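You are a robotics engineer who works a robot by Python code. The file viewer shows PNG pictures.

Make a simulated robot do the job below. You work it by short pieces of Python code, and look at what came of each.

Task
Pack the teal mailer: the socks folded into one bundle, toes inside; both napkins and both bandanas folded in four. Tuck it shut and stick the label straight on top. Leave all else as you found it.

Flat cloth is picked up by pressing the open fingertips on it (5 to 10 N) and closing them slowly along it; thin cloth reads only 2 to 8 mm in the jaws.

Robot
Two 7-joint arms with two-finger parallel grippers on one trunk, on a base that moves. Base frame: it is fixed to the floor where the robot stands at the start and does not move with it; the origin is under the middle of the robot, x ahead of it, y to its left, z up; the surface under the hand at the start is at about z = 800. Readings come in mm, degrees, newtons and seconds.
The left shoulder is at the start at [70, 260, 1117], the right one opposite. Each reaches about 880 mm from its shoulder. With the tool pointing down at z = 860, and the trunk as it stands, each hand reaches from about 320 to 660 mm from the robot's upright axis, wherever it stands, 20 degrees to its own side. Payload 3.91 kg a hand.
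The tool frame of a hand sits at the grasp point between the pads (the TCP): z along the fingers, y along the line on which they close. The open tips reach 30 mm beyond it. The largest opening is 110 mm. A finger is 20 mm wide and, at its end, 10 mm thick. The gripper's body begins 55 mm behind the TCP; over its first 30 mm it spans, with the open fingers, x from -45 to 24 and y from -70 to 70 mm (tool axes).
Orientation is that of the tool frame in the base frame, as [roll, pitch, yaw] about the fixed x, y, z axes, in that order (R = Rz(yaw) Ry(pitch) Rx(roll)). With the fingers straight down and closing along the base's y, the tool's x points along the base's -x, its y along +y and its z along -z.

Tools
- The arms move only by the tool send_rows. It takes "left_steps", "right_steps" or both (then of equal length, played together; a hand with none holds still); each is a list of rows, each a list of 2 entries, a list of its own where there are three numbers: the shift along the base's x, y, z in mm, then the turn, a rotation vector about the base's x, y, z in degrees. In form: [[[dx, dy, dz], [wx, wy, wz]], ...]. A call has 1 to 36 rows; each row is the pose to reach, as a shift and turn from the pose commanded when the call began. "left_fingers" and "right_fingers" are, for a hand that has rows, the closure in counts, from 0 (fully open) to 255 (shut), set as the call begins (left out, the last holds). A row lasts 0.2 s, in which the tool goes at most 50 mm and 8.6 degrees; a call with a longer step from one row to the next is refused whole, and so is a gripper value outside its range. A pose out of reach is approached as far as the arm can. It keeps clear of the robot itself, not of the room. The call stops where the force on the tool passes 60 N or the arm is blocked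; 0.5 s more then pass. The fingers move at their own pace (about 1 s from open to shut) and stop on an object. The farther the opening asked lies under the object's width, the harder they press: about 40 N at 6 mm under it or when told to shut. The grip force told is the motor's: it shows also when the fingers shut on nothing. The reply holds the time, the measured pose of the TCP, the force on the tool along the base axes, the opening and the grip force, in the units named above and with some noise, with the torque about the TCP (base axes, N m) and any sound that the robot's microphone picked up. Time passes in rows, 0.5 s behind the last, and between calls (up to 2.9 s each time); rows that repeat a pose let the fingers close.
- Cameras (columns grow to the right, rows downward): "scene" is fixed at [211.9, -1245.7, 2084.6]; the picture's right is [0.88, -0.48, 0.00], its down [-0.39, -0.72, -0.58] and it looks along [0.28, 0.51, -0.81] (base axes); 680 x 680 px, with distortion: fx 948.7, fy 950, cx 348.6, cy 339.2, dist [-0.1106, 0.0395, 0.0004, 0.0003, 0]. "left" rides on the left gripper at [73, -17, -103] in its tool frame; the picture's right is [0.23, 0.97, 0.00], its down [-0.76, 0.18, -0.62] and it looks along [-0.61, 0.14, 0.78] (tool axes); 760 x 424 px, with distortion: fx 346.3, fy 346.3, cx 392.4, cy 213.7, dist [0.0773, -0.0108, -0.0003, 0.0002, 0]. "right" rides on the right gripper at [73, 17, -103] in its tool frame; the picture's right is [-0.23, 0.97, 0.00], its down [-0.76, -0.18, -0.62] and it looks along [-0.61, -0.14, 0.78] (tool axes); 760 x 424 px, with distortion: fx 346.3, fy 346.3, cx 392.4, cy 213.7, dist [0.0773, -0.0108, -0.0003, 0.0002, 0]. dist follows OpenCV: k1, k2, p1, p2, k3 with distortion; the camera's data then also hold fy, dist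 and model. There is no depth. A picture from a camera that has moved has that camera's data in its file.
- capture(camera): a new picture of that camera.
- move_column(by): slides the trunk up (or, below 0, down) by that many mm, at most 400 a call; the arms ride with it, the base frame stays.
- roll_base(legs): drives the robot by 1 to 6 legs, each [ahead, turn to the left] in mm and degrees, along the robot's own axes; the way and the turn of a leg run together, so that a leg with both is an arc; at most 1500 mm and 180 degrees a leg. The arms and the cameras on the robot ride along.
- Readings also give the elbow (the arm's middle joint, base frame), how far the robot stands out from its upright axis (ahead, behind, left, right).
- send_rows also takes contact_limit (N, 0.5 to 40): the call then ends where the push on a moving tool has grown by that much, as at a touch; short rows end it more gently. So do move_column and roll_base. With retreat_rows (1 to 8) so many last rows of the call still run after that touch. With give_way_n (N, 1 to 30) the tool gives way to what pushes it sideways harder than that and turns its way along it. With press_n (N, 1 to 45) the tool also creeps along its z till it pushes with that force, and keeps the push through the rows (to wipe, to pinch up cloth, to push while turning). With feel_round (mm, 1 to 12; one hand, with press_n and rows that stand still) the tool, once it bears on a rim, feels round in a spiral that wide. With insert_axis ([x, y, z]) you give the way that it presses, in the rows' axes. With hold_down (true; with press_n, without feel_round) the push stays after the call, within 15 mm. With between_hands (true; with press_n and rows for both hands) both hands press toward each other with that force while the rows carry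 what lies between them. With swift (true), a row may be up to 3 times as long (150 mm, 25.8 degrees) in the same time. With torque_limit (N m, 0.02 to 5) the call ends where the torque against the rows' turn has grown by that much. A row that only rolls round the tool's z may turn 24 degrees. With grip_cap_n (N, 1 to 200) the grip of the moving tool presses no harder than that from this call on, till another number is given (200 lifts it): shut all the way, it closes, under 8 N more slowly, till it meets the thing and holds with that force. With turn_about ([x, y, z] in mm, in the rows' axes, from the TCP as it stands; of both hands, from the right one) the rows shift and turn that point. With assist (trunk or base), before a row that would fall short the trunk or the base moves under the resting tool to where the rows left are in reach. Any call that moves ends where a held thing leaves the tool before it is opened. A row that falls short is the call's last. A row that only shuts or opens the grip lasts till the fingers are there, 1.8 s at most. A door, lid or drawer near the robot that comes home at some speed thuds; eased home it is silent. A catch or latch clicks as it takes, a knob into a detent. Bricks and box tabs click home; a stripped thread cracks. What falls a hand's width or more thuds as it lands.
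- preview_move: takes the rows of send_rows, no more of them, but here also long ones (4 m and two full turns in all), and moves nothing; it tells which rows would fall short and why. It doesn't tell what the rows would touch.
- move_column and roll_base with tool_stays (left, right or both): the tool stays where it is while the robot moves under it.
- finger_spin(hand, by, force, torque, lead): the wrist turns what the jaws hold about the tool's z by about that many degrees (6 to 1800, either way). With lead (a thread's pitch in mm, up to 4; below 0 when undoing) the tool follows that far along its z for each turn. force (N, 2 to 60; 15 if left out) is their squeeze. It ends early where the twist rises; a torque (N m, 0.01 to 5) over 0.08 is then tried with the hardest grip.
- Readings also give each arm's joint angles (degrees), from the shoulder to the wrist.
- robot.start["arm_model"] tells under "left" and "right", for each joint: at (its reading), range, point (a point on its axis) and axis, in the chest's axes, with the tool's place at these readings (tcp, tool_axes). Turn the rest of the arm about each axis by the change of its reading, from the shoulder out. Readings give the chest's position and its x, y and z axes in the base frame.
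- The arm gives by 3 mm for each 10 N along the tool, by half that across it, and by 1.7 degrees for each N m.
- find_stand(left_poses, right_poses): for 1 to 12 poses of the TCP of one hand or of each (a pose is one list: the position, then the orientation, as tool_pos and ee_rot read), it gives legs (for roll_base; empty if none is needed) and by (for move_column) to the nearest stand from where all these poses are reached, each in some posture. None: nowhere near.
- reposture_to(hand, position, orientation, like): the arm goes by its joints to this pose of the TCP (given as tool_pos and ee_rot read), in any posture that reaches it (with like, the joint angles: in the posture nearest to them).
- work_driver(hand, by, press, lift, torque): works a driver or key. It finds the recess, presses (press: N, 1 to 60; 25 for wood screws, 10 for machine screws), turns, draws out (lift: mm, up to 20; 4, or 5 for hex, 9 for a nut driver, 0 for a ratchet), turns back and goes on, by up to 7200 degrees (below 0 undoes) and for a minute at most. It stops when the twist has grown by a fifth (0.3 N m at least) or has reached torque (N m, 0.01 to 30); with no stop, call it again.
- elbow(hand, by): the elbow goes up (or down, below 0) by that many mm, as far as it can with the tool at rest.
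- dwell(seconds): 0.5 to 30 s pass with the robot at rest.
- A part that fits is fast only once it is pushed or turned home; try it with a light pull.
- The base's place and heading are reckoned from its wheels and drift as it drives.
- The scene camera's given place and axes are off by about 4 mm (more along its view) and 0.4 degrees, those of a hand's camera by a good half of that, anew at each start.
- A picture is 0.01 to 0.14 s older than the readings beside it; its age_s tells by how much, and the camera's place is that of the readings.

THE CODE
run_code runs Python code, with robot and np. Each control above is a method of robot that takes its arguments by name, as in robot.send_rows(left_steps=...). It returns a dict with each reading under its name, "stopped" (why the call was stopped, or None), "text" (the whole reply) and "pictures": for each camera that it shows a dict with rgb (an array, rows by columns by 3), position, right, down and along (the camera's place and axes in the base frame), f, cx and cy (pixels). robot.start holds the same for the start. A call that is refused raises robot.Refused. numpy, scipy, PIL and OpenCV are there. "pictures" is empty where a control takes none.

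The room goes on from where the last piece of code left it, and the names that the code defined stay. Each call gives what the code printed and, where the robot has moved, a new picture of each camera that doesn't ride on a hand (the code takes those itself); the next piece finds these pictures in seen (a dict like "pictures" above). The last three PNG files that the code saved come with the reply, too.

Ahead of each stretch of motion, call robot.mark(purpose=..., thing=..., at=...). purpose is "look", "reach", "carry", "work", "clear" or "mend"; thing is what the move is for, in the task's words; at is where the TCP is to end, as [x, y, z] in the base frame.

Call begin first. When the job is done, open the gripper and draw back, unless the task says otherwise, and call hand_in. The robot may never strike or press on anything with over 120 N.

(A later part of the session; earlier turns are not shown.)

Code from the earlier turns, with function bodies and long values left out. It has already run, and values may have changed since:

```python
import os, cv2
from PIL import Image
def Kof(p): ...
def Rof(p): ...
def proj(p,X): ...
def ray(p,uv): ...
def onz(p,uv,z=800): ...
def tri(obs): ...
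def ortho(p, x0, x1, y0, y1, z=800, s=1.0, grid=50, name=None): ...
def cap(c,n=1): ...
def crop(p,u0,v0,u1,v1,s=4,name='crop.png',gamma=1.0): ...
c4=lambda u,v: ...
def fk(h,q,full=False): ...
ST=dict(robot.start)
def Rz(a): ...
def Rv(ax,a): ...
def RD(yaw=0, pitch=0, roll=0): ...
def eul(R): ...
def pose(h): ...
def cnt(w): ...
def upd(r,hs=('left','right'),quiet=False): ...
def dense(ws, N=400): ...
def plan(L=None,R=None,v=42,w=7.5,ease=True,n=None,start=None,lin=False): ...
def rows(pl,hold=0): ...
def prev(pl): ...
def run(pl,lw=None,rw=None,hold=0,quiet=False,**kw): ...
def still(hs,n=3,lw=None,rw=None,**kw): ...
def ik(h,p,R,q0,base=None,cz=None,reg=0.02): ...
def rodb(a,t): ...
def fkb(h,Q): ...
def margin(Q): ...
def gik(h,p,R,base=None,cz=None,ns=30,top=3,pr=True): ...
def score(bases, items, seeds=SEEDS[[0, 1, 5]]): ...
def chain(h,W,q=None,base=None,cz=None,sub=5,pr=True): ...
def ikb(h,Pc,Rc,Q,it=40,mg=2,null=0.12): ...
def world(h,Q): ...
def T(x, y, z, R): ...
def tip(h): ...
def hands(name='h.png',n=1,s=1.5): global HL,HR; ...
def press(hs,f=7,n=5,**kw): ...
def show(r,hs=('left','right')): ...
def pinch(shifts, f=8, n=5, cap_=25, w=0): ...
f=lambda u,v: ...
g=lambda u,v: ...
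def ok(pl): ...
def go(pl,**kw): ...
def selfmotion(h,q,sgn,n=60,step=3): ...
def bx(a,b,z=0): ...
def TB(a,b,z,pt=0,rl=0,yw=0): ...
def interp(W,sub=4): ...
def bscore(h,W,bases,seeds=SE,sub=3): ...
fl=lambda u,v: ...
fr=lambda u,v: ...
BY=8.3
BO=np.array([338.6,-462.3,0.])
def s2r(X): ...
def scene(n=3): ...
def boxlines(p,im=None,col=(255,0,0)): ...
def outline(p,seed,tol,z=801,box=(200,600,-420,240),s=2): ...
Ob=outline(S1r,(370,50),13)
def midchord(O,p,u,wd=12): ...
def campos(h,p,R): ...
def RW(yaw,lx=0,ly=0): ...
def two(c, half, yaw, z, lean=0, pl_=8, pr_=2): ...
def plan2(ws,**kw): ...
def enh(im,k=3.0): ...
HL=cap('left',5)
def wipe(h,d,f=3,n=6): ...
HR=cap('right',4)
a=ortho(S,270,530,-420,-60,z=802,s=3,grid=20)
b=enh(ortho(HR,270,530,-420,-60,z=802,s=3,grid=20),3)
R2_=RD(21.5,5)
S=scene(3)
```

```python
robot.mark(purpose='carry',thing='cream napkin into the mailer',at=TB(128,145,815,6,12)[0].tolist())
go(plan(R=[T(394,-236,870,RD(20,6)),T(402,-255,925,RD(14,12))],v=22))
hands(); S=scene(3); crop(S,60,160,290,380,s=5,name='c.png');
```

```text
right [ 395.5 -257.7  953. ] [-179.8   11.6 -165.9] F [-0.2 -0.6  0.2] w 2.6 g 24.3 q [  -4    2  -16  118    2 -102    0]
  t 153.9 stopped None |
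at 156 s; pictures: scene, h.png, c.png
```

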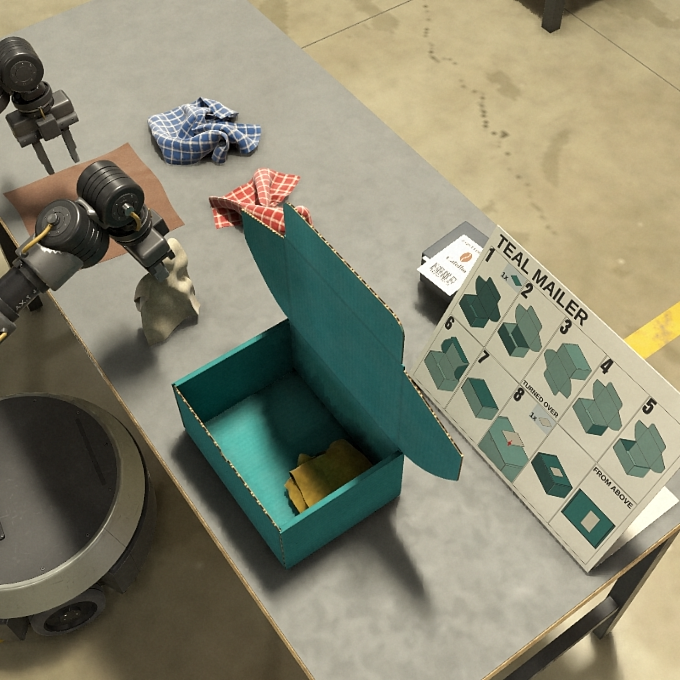

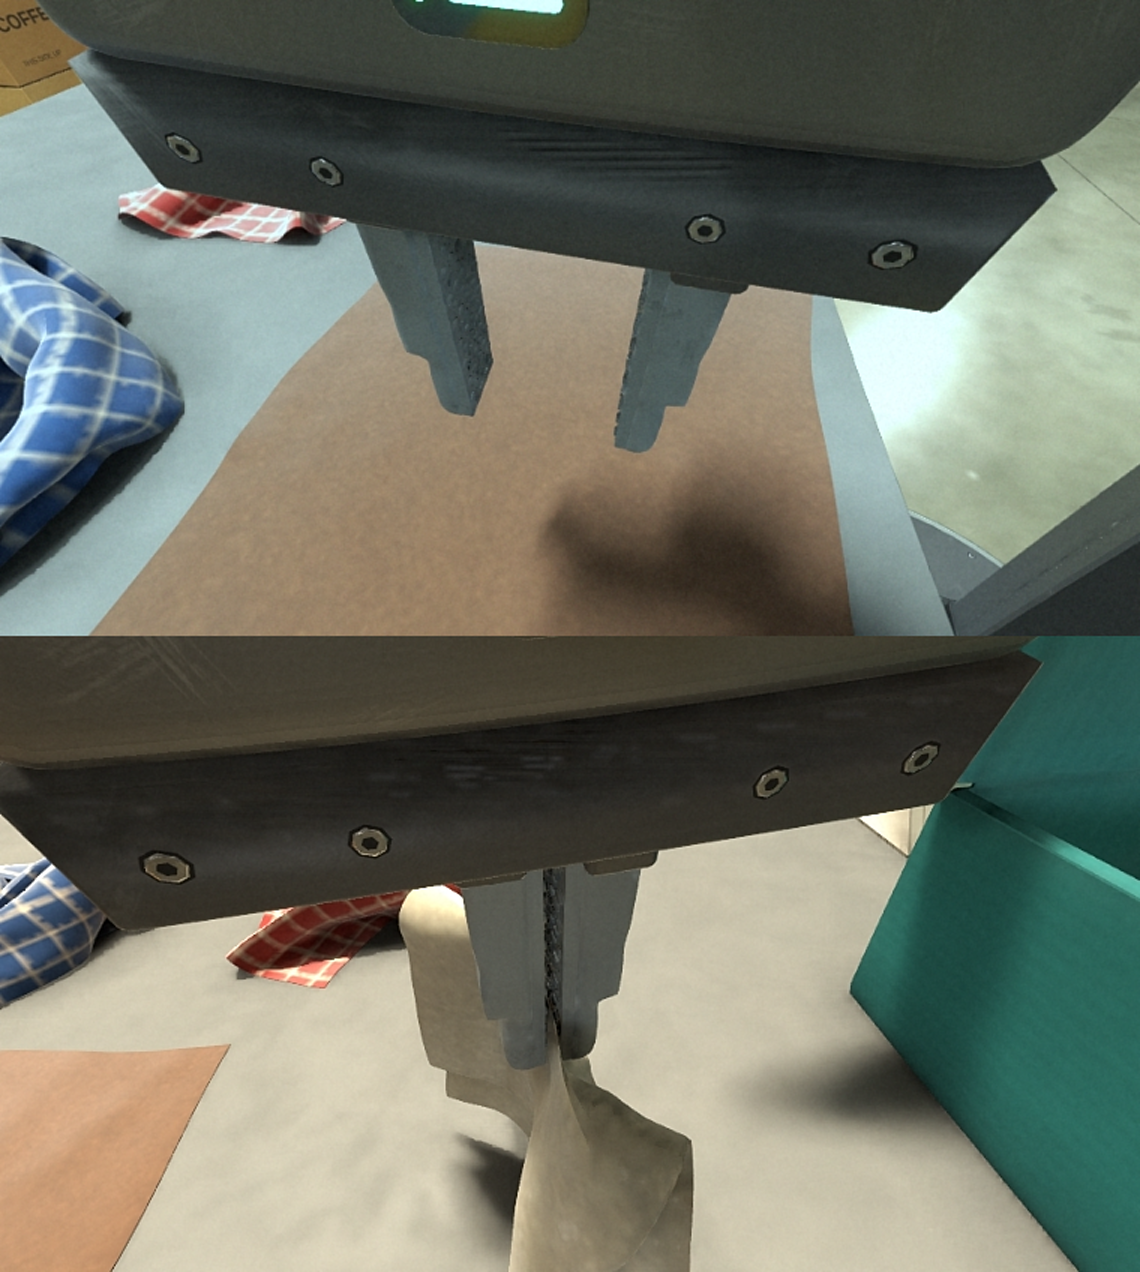

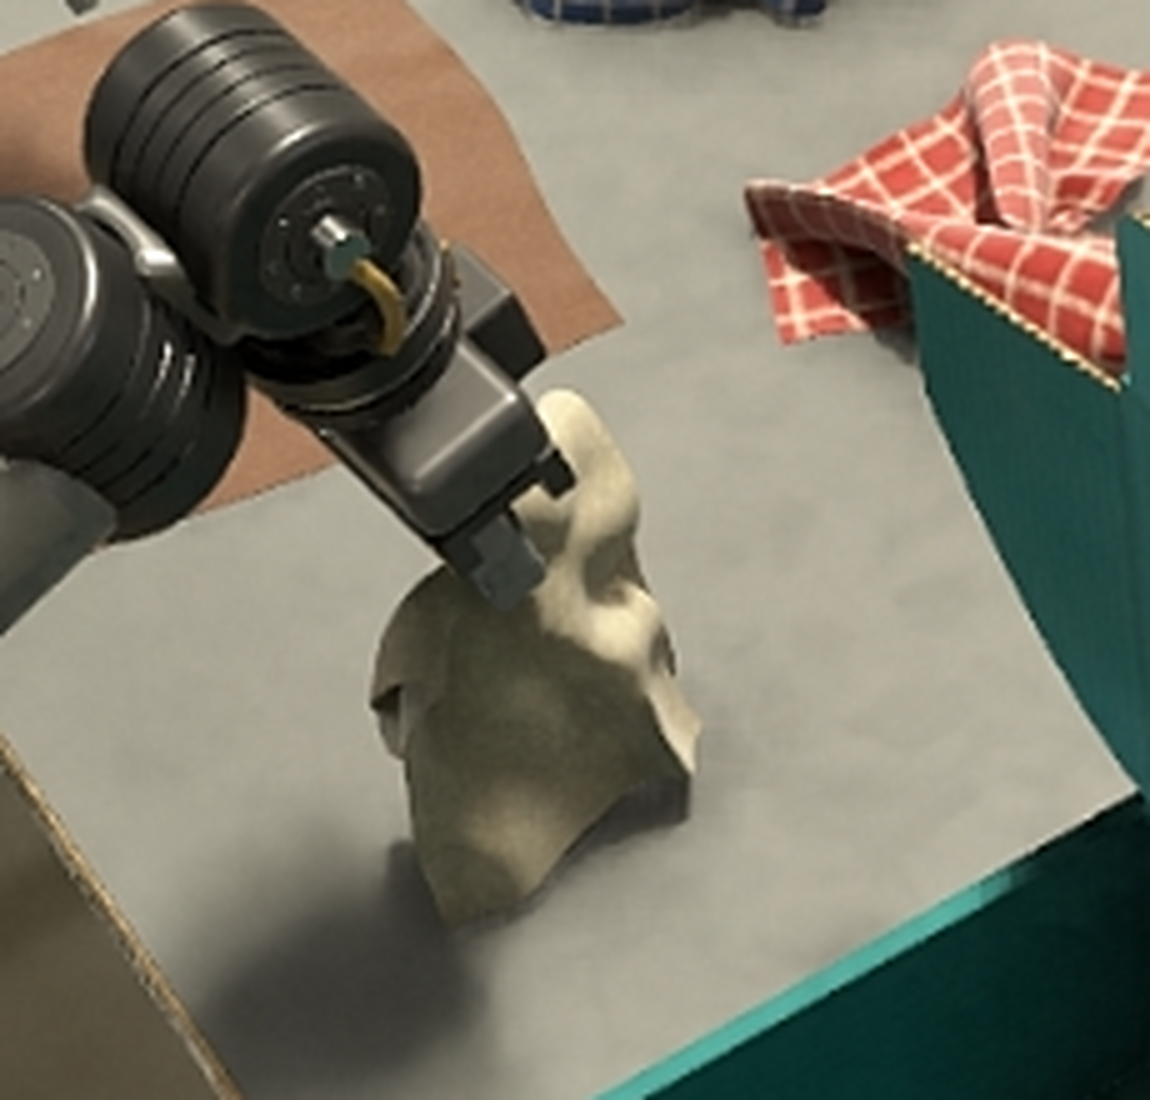

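```python
for zz,pt in ((965,12),(965,16),(985,16),(985,20),(1005,20),(1005,24),(1030,26)):
    W=[TB(115,-110,zz-15,pt),TB(125,0,zz,pt),TB(128,70,zz-8,pt-1),TB(128,45,915,9,5),TB(128,62,878,6,8),TB(128,105,832,5,14),TB(128,125,815,5,16)]
    print(zz,pt,ok(plan(R=W,v=30)))
```

```text
PREVIEW: right hand would fall short: row 1, 2, 3, 4, 5, 6, 7, 8, 9, 10, 11, 12, 13, 14, 15, 16 (row 1: the arm would meet the robot's body; short by 10.0 mm and 1.0 degrees; another posture of the arm reaches the last pose; with assist the robot looks for a place from which the rows are in reach)
965 12 False
PREVIEW: right hand would fall short: row 3, 4, 5, 6, 7, 8, 9, 10, 11, 12, 13, 14, 15, 16 (row 3: the arm would meet the robot's body; short by 8.0 mm and 1.0 degrees; another posture of the arm reaches the last pose; with assist the robot looks for a place from which the rows are in reach)
965 16 False
PREVIEW: right hand would fall short: row 1, 2, 3, 4, 5, 6, 7, 8, 9, 10, 11, 12, 13, 14, 15, 16, 17 (row 1: the arm would meet the robot's body; short by 7.0 mm and 1.0 degrees; another posture of the arm reaches the last pose; with assist the robot looks for a place from which the rows are in reach)
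985 16 False
PREVIEW: right hand would fall short: row 4, 5, 6, 7, 8, 9, 10, 11, 12, 13, 14, 15, 16, 17, 18 (row 4: the arm would meet the robot's body; short by 13.0 mm and 1.0 degrees; another posture of the arm reaches the last pose; with assist the robot looks for a place from which the rows are in reach)
985 20 False
PREVIEW: right hand would fall short: row 2, 3, 4, 5, 6, 7, 8, 9, 10, 11, 12, 13, 14, 15, 16, 17, 18, 19 (row 2: the arm would meet the robot's body; short by 32.0 mm and 4.0 degrees; another posture of the arm reaches the last pose; with assist the robot looks for a place from which the rows are in reach)
1005 20 False
PREVIEW: right hand would fall short: row 5, 6, 7, 8, 9, 10, 11, 12, 13, 14, 15, 16, 17, 18, 19 (row 5: the arm would meet the robot's body; short by 21.0 mm and 0.0 degrees; another posture of the arm reaches the last pose; with assist the robot looks for a place from which the rows are in reach)
1005 24 False
PREVIEW: right hand would fall short: row 4, 5, 6, 7, 8, 9, 10, 11, 12, 13, 14, 15, 16, 17, 18, 19, 20 (row 4: the arm would meet the robot's body; short by 27.0 mm and 3.0 degrees; another posture of the arm reaches the last pose; with assist the robot looks for a place from which the rows are in reach)
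1030 26 False
at 156 s; pictures: scene
```

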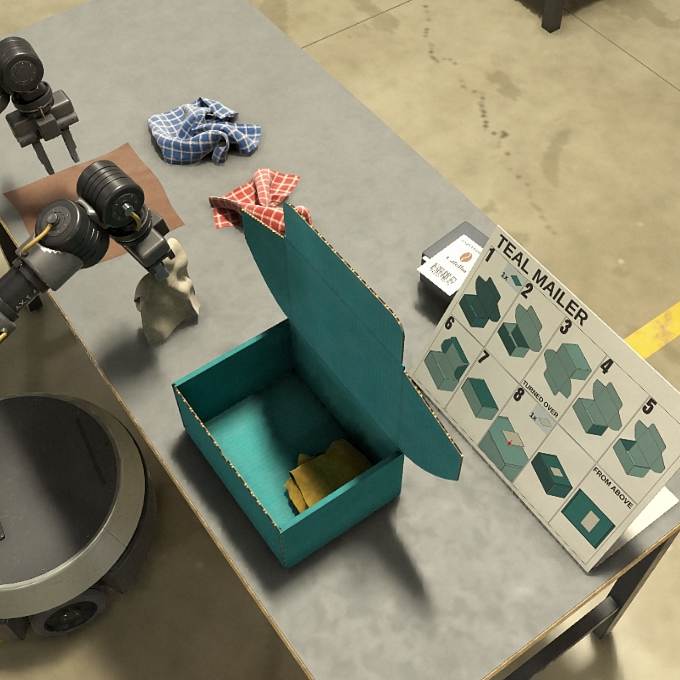

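```python
def okq(pl):
    n=len(next(iter(pl.values())))
    if n>36:
        idx=np.unique(np.linspace(0,n-1,36).round().astype(int)); pl={h:[W[i] for i in idx] for h,W in pl.items()}
    t=robot.preview_move(**rows(pl))['text']
    return 'OK' if 'every row is in reach' in t else t[t.find('row'):].split(';')[0][-75:]
for rl in (-10,8,15,25):
  for zz,pt in ((965,15),(985,20),(1005,24),(985,28)):
    W=[TB(115,-110,zz-25,pt,rl*.6),TB(125,0,zz,pt,rl),TB(128,70,zz-8,pt-1,rl),TB(128,45,915,10,8),TB(128,62,878,6,8),TB(128,105,832,5,14),TB(128,125,815,5,16)]
    print(rl,zz,pt,okq(plan(R=W,v=30)))
Q=selfmotion('right',ST['right_joint angles'],1,60); print(np.c_[Q,world('right',Q)[2][:,3]][::5].round())
Q=selfmotion('right',ST['right_joint angles'],-1,60); print(np.c_[Q,world('right',Q)[2][:,3]][::5].round())
```

```text
-10 965 15  6, 7, 8, 9, 10, 11, 12, 13, 14 (row 5: the arm would meet the robot's body
-10 985 20 row 7 (row 7: the arm would meet the robot's body
-10 1005 24 OK
-10 985 28 OK
8 965 15  10, 11, 12, 13, 14, 15, 16, 17 (row 3: the arm would meet the robot's body
8 985 20 OK
8 1005 24 OK
8 985 28 row 4 (row 4: the arm would meet the robot's body
15 965 15  10, 11, 12, 13, 14, 15, 16, 17 (row 2: the arm would meet the robot's body
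15 985 20 row 7, 8, 9, 10, 11 (row 7: the arm would meet the robot's body
15 1005 24 row 7, 8, 9, 10, 11, 12 (row 7: the arm would meet the robot's body
15 985 28 row 3, 8, 9 (row 3: the arm would meet the robot's body
25 965 15  11, 12, 13, 14, 15, 16, 17, 18 (row 2: the arm would meet the robot's body
25 985 20  11, 12, 13, 14, 15, 16, 17, 18 (row 2: the arm would meet the robot's body
25 1005 24 row 3, 6, 7, 8, 9, 10, 11, 12 (row 3: the arm would meet the robot's body
25 985 28 row 3, 6, 7, 8, 9, 10, 11, 12 (row 3: the arm would meet the robot's body
[[  -4.    3.  -17.  118.    4. -102.   -1.   74. -351. 1045.]
 [  -2.    7.  -24.  118.   16. -102.   -5.   84. -375. 1047.]
 [   0.   11.  -31.  117.   28. -102.   -9.   98. -397. 1050.]
 [   3.   14.  -38.  117.   40. -103.  -13.  115. -417. 1056.]
 [   7.   17.  -45.  116.   51. -104.  -17.  135. -434. 1063.]
 [  11.   20.  -53.  116.   62. -105.  -20.  158. -449. 1072.]
 [  16.   22.  -61.  115.   73. -107.  -23.  183. -461. 1083.]
 [  22.   24.  -70.  114.   84. -109.  -26.  210. -470. 1096.]
 [  27.   25.  -79.  113.   93. -111.  -28.  237. -475. 1112.]
 [  34.   25.  -88.  112.  103. -114.  -29.  265. -477. 1130.]
 [  40.   25.  -98.  111.  112. -117.  -29.  293. -475. 1149.]
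 [  46.   24. -108.  110.  120. -120.  -28.  320. -468. 1170.]]
[[  -4.    1.  -15.  118.   -1. -102.    1.   71. -341. 1045.]
 [  -5.   -3.   -8.  118.  -13. -102.    5.   67. -316. 1046.]
 [  -5.   -8.   -2.  117.  -25. -102.    9.   67. -290. 1049.]
 [  -5.  -12.    5.  117.  -37. -103.   13.   72. -263. 1053.]
 [  -3.  -17.   12.  117.  -48. -104.   17.   80. -238. 1060.]
 [  -1.  -21.   19.  116.  -60. -105.   21.   92. -213. 1068.]
 [   2.  -26.   27.  115.  -71. -107.   24.  108. -189. 1079.]
 [   5.  -30.   35.  114.  -82. -108.   27.  127. -167. 1092.]
 [  10.  -34.   44.  113.  -92. -111.   29.  147. -148. 1107.]
 [  15.  -37.   54.  112. -101. -113.   30.  170. -132. 1124.]
 [  21.  -40.   64.  111. -109. -116.   30.  193. -120. 1142.]
 [  27.  -42.   75.  111. -117. -118.   30.  216. -112. 1160.]]
at 156 s; pictures: scene
```

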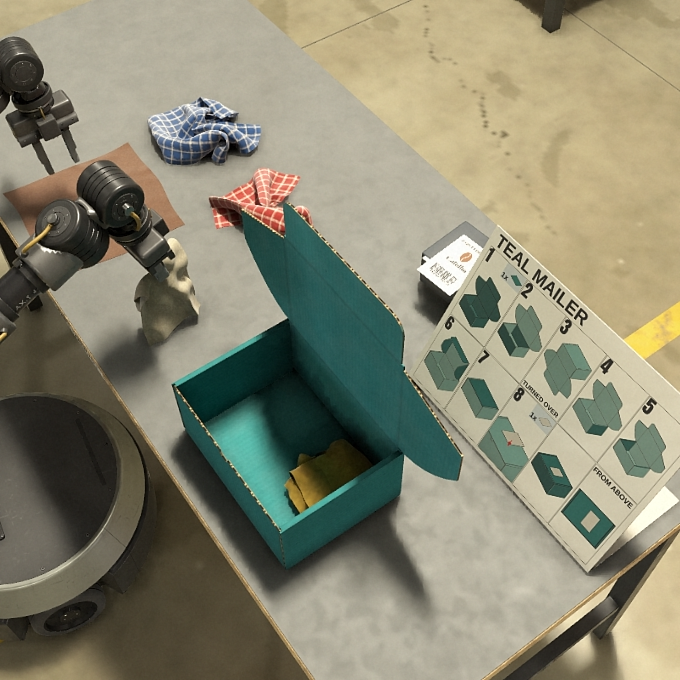

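```python
rl,zz,pt=8,985,20
W=[TB(115,-110,zz-25,pt,rl*.6),TB(125,0,zz,pt,rl),TB(128,70,zz-8,pt-1,rl),TB(128,45,915,10,8),TB(128,62,878,6,8),TB(128,105,832,5,14),TB(128,125,815,5,16)]
pl=plan(R=W,v=30); zs=[(p+30*R[:,2])[2] for p,R in pl['right']]
k=max(i for i,z in enumerate(zs) if z>925)+1
print(okq(pl),k,len(zs))
go({'right':pl['right'][:k]})
print(tip('right'))
hands(); S=scene(3); crop(S,160,280,390,500,s=5,name='c.png',gamma=.7);
```

```text
OK 12 18
  right [ 466.4 -498.   966. ] [ 171.8   13.1 -171.8] F [-0.2  0.   0.3] w 2.6 g 24.4 q [  15   -2   32  100   17 -108  -56]
  t 159.0 stopped None | 
[ 472.5 -492.8  934.8]
at 159 s; pictures: scene, h.png, c.png
```

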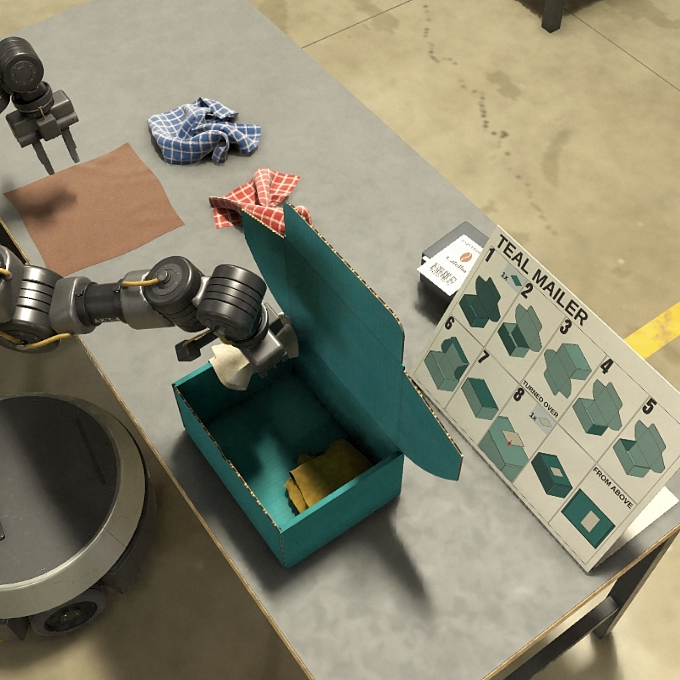

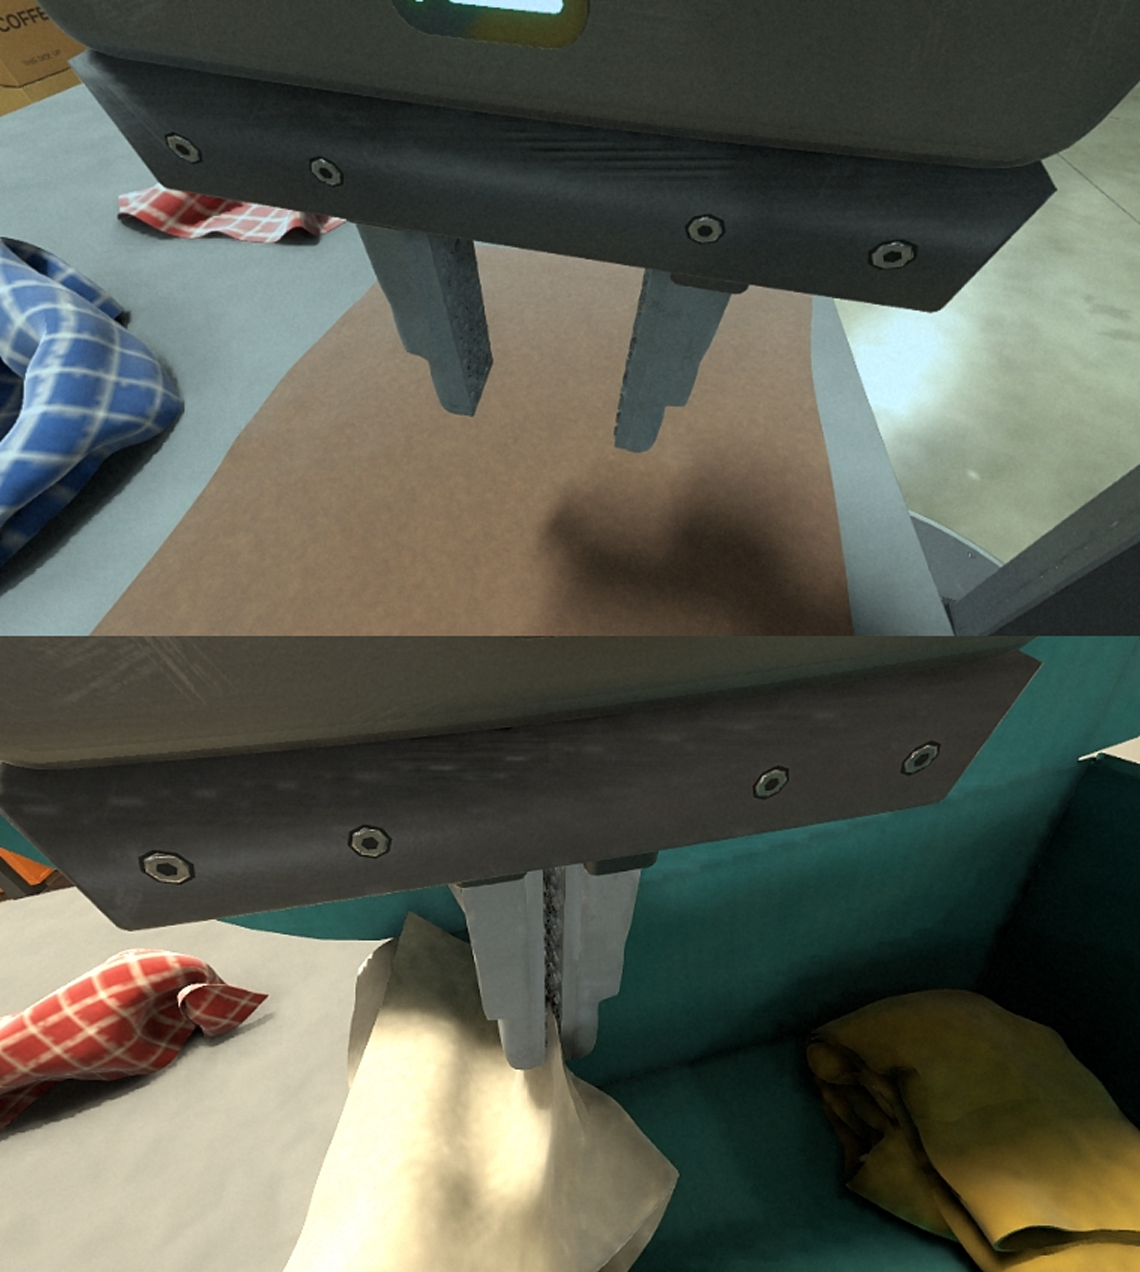

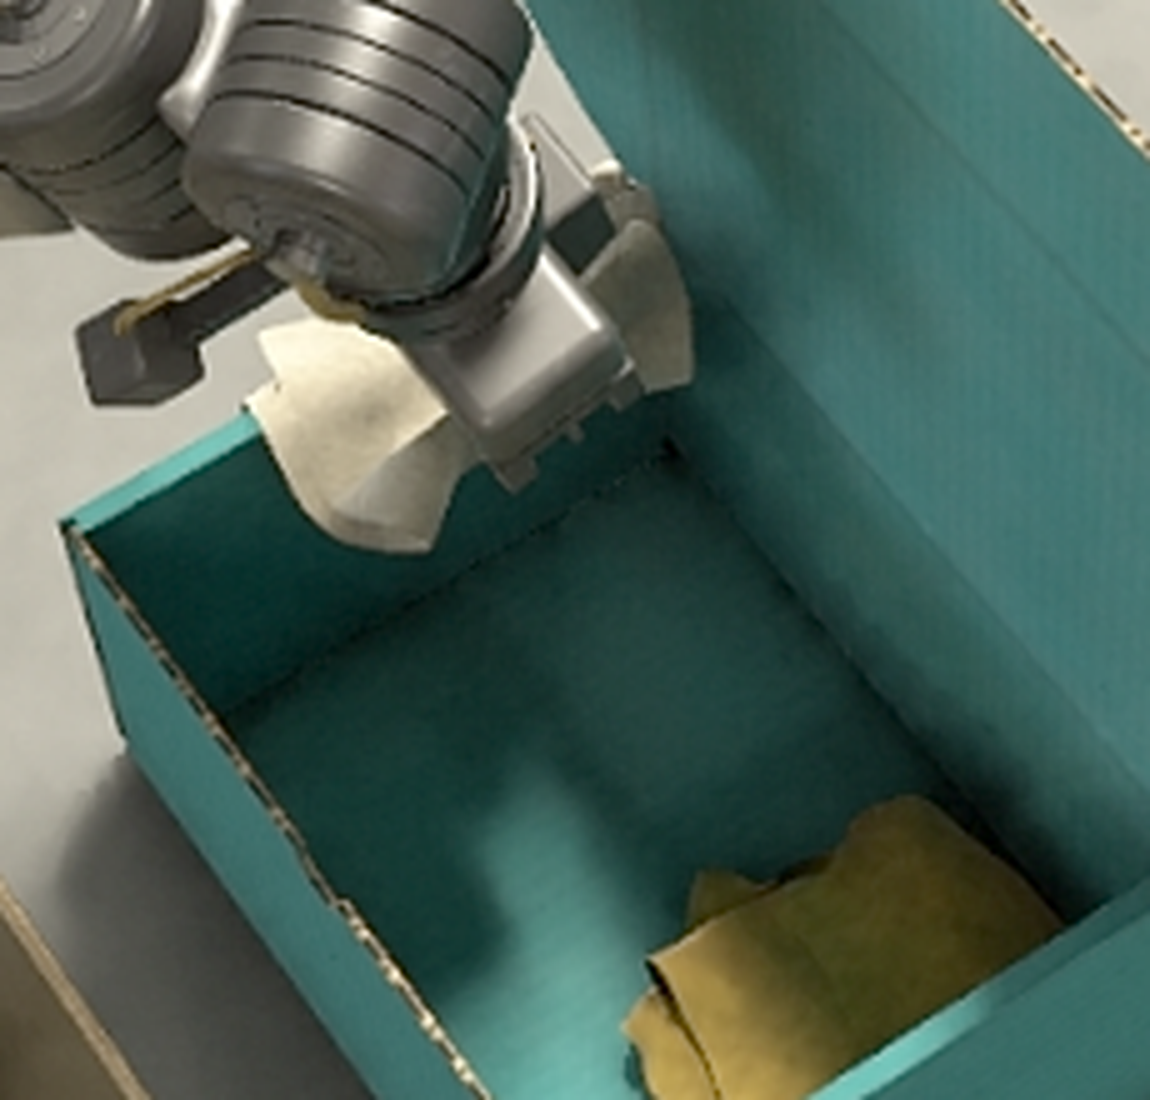

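```python
go(plan(R=[TB(122,72,900,7,8),TB(120,84,862,4,10),TB(120,104,832,3,14),TB(120,124,814,3,18)],v=14))
hands(); S=scene(3); crop(S,160,280,390,500,s=5,name='c.png',gamma=.7);
```

```text
right [ 475.5 -576.8  843.9] [ 162.1    3.  -171.6] F [0.2 0.5 0.6] w 2.6 g 24.6 q [ 28  10  45  54  10 -93 -62]
  t 161.8 stopped None |
at 162 s; pictures: scene, h.png, c.png
```

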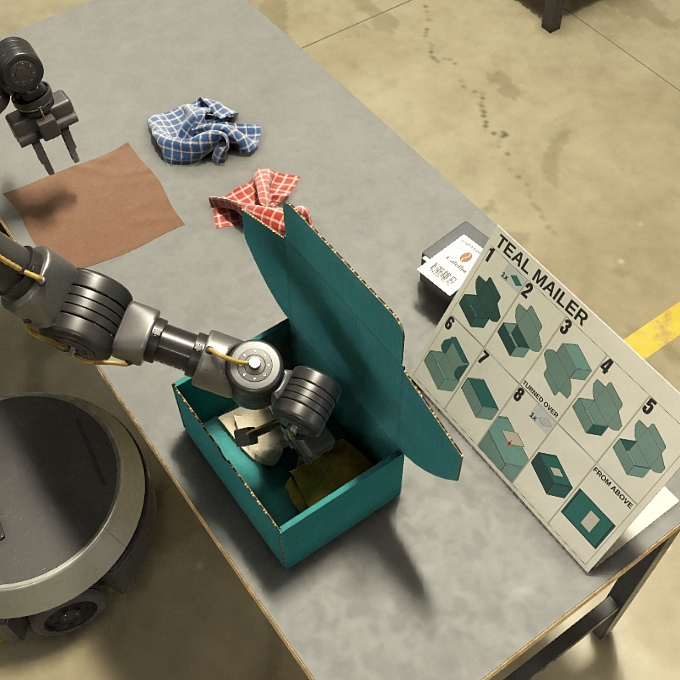

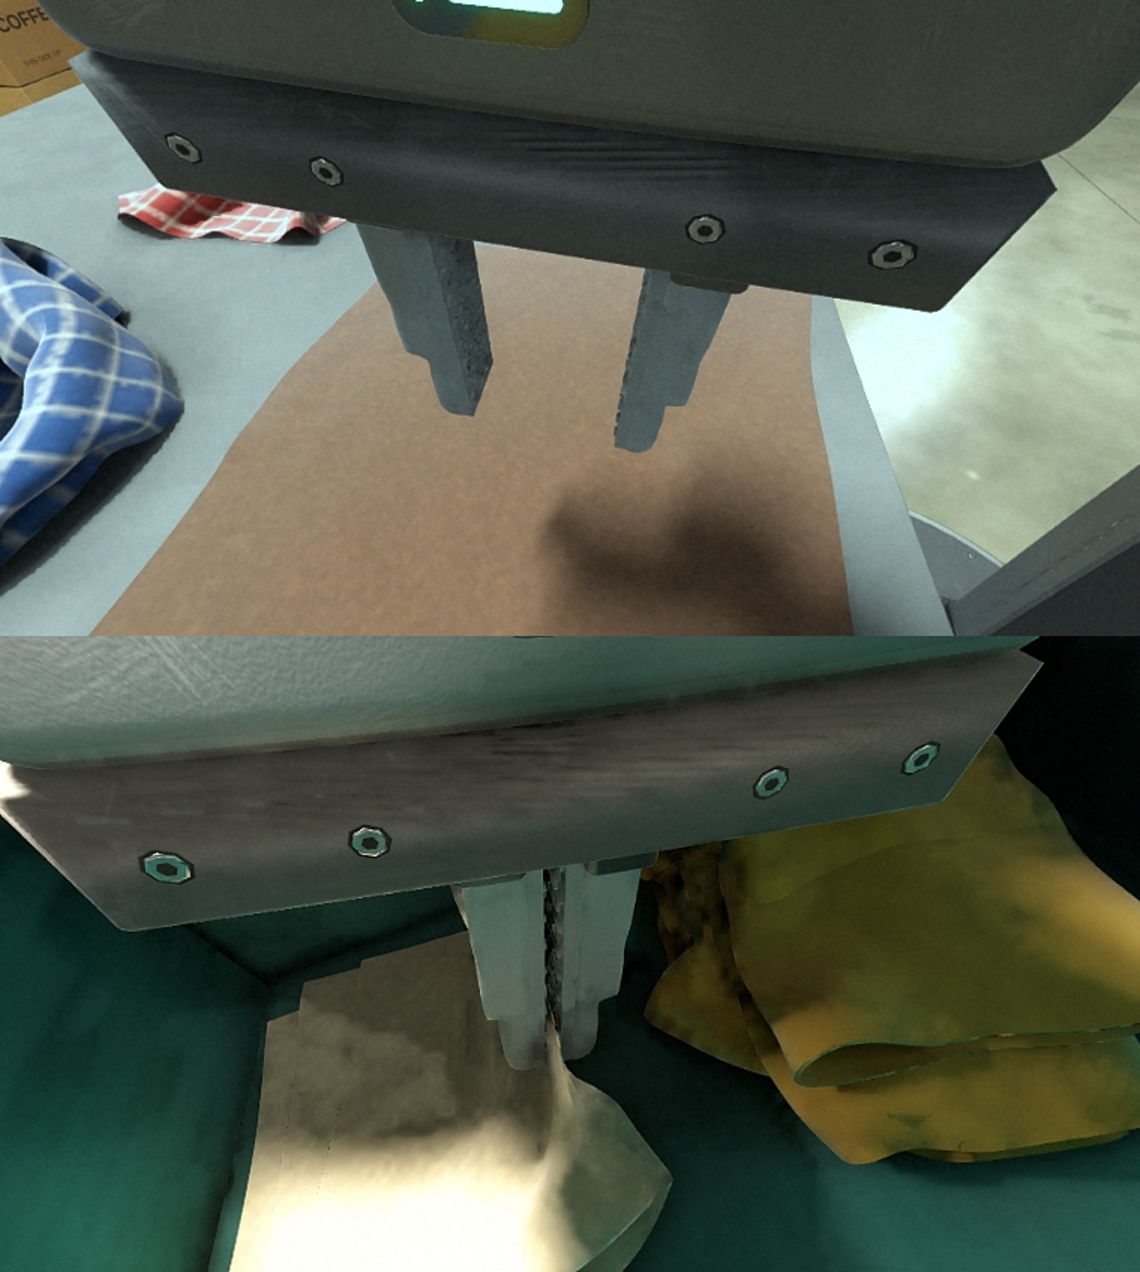

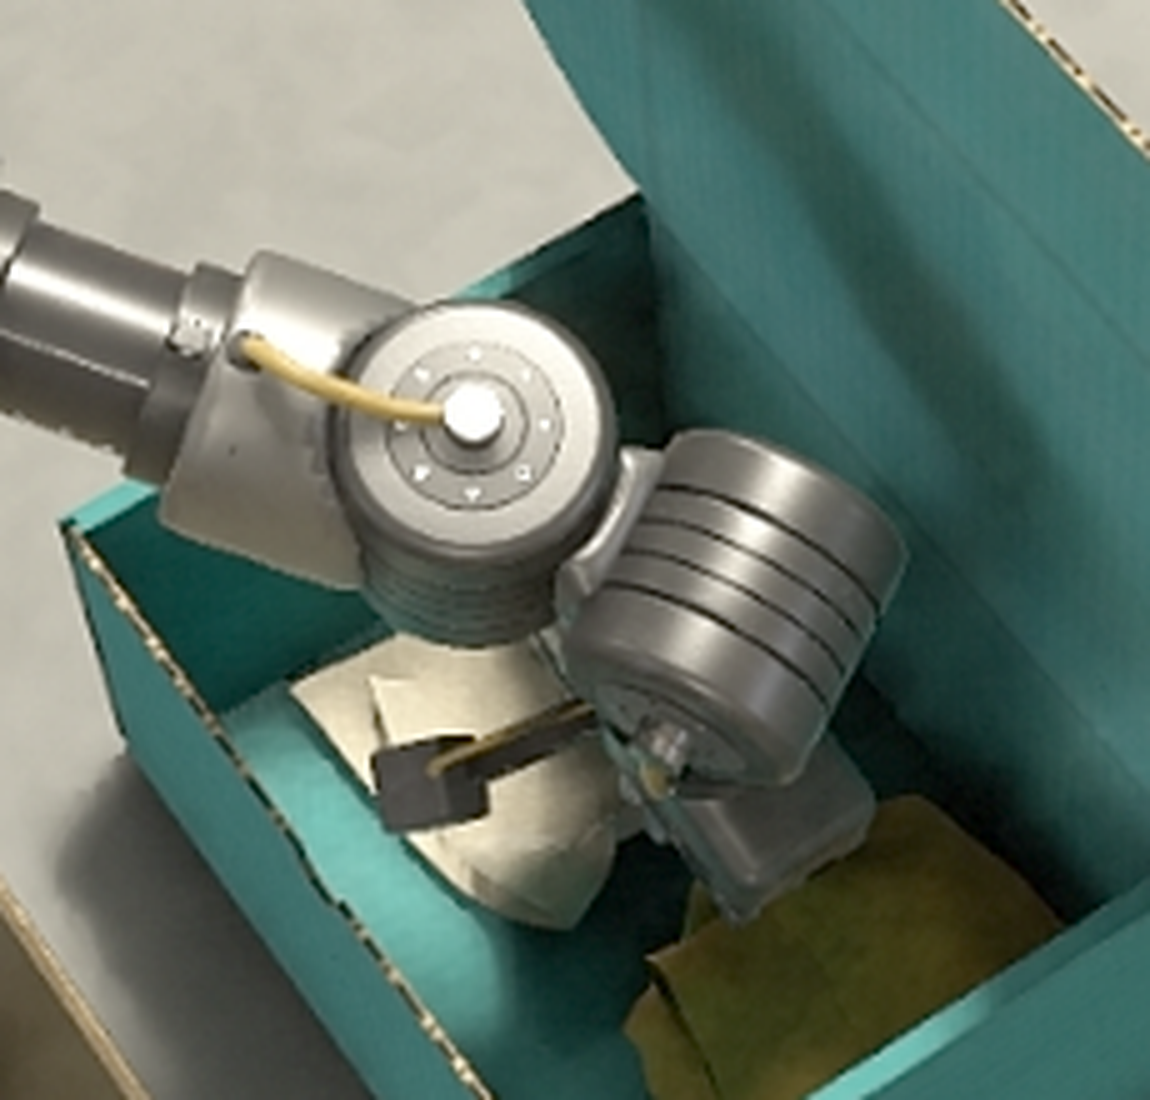

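```python
go(plan(R=[TB(120,132,812,3,22)],n=2))
robot.mark(purpose='clear',thing='cream napkin',at=TB(90,60,965,18)[0].tolist())
still(('right',),1,rw=16,grip_cap_n=200)
go(plan(R=[TB(120,146,824,3,22),TB(120,157,852,4,18),TB(105,130,915,8,8),TB(70,80,965,16,0)],v=28))
hands(); S=scene(3); crop(S,160,280,390,500,s=5,name='c.png',gamma=.7);
```

```text
right [ 477.2 -587.1  840.1] [ 158.     2.6 -171.7] F [0.  0.4 0.3] w 2.6 g 24.7 q [ 31  14  48  44   8 -92 -63]
  t 162.7 stopped None | 
  right [ 477.3 -587.2  839.7] [ 158.     2.6 -171.8] F [0.1 0.6 0.4] w 15.5 g 0.1 q [ 31  14  48  44   8 -92 -63]
  t 163.7 stopped None | 
  right [ 410.3 -533.   996.2] [ 180.    15.8 -171.6] F [-0.1 -0.4  0. ] w 15.5 g 0.0 q [   8   -2   36  114   15 -109  -58]
  t 166.0 stopped None |
at 166 s; pictures: scene, h.png, c.png
```

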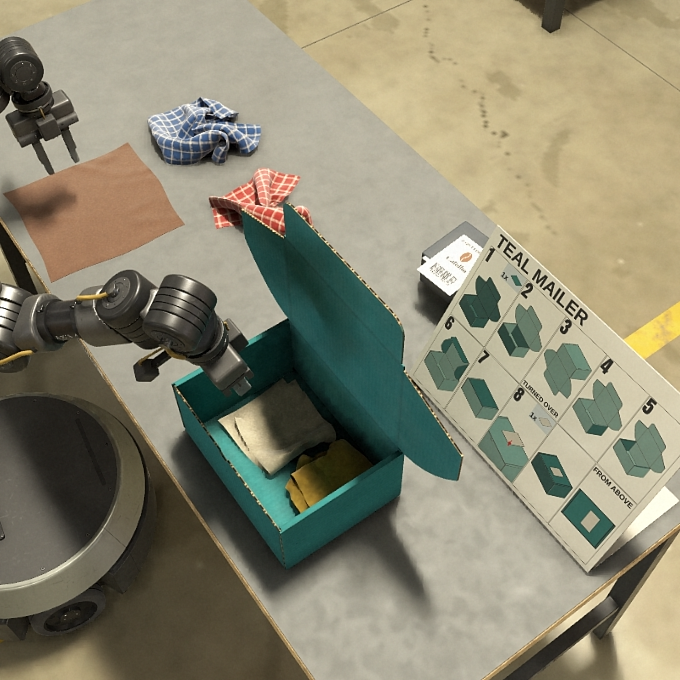

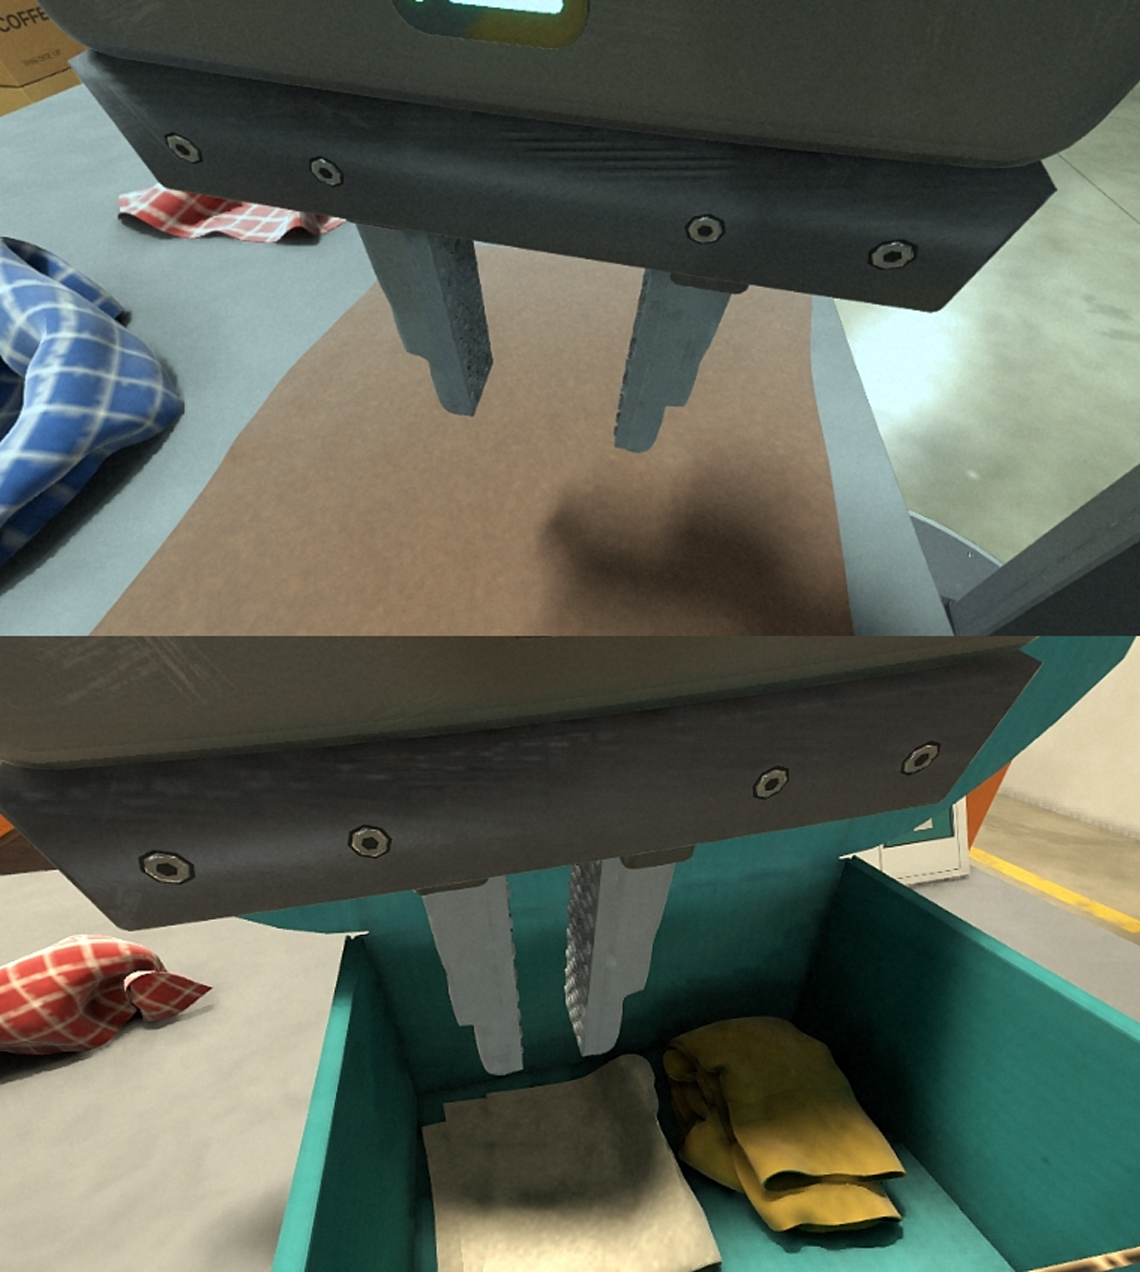

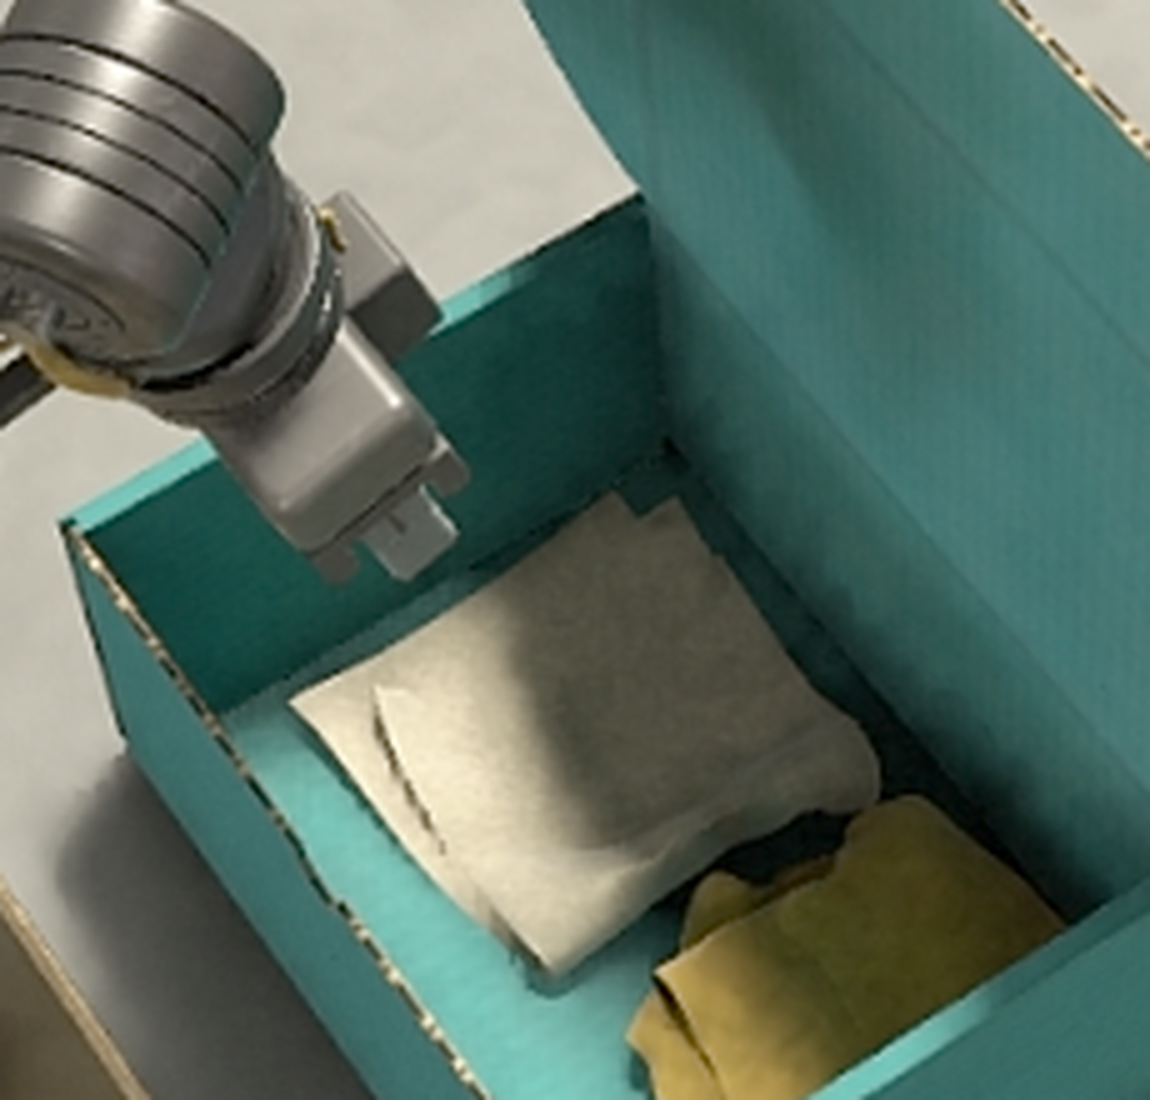

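```python
def bortho(p,z=805,s=4,a0=-10,a1=215,b0=-10,b1=295,name=None,gamma=.7,grid=20):
    A,Bq=np.meshgrid(a1-(np.arange(int((a1-a0)*s))+.5)/s,b0+(np.arange(int((b1-b0)*s))+.5)/s,indexing='ij')
    c,sn=np.cos(np.radians(BY)),np.sin(np.radians(BY)); X=np.c_[BO[0]+A.ravel()*c+Bq.ravel()*sn,BO[1]+A.ravel()*sn-Bq.ravel()*c,np.full(A.size,z)]
    uv=proj(p,X).astype(np.float32); im=cv2.remap(np.ascontiguousarray(p['rgb']),uv[:,0].reshape(A.shape),uv[:,1].reshape(A.shape),cv2.INTER_CUBIC)
    im=(255*(im/255.)**gamma).astype(np.uint8); ov=im.copy()
    if grid:
        for a in range(0,int(a1),grid): cv2.line(ov,(0,int((a1-a)*s)),(im.shape[1],int((a1-a)*s)),(255,255,255),1); cv2.putText(im,str(a),(2,int((a1-a)*s)-2),0,.45,(255,0,255),1,cv2.LINE_AA)
        for b in range(0,int(b1),grid): cv2.line(ov,(int((b-b0)*s),0),(int((b-b0)*s),im.shape[0]),(255,255,255),1); cv2.putText(im,str(b),(int((b-b0)*s)+2,12),0,.45,(255,0,255),1,cv2.LINE_AA)
        im=cv2.addWeighted(ov,.2,im,.8,0)
    if name: Image.fromarray(im).save(name)
    return im
HR=cap('right',5); S=scene(6)
Image.fromarray(np.vstack([bortho(S,s=3.5),bortho(HR,s=3.5)])).save('ol.png')
yw=3.5; u=Rz(yw)[:2,0]; v=Rz(yw)[:2,1]; c=np.array([362,59.])
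gl,l1=midchord(Ob,c+v*112,u,8); gr,l2=midchord(Ob,c-v*113,u,8); print(gl,l1,gr,l2,midchord(Ob,c,v))
RL=RD(yw-90,4);RR=RD(yw+90,4)
robot.mark(purpose='reach',thing='brown napkin, middle line',at=T(*gr,802,RR)[0].tolist())
pl=plan(L=[T(348,130,880,RW(-86,4,-7)),T(352,160,875,RW(-86,3,-6)),T(gl[0],gl[1]+2,850,RL),T(*gl,825,RL)],
        R=[T(405,-390,965,RW(25,22,0)),T(385,-200,915,RW(62,14,4)),T(gr[0],gr[1]-8,855,RW(yw+88,3,4)),T(*gr,825,RR)],v=44,w=8)
go(pl,lw=44,rw=44,grip_cap_n=200)
HL=cap('left',3);HR=cap('right',3)
Image.fromarray(np.hstack([ortho(HL,200,520,60,240,z=801,s=3,grid=20),ortho(HR,200,520,-120,60,z=801,s=3,grid=20)])).save('o.png')
```

```text
[356.1 170.9] 259.1731845912632 [370.8 -53.7] 260.670386788896 (array([362.1,  58.1]), np.float64(262.1622494450628))
PREVIEW: right hand would fall short: row 13, 14 (row 13: the arm would meet the robot's body; short by 5.0 mm and 1.0 degrees; another posture of the arm reaches the last pose; with assist the robot looks for a place from which the rows are in reach)
Traceback (most recent call last):
  File "code59", line 21, in <module>
    go(pl,lw=44,rw=44,grip_cap_n=200)
    ~~^^^^^^^^^^^^^^^^^^^^^^^^^^^^^^^
  File "code24", line 10, in go
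    if not ok(pl): raise RuntimeError('not in reach')
                   ^^^^^^^^^^^^^^^^^^^^^^^^^^^^^^^^^^
RuntimeError: not in reach
at 166 s; pictures: scene, ol.png
```

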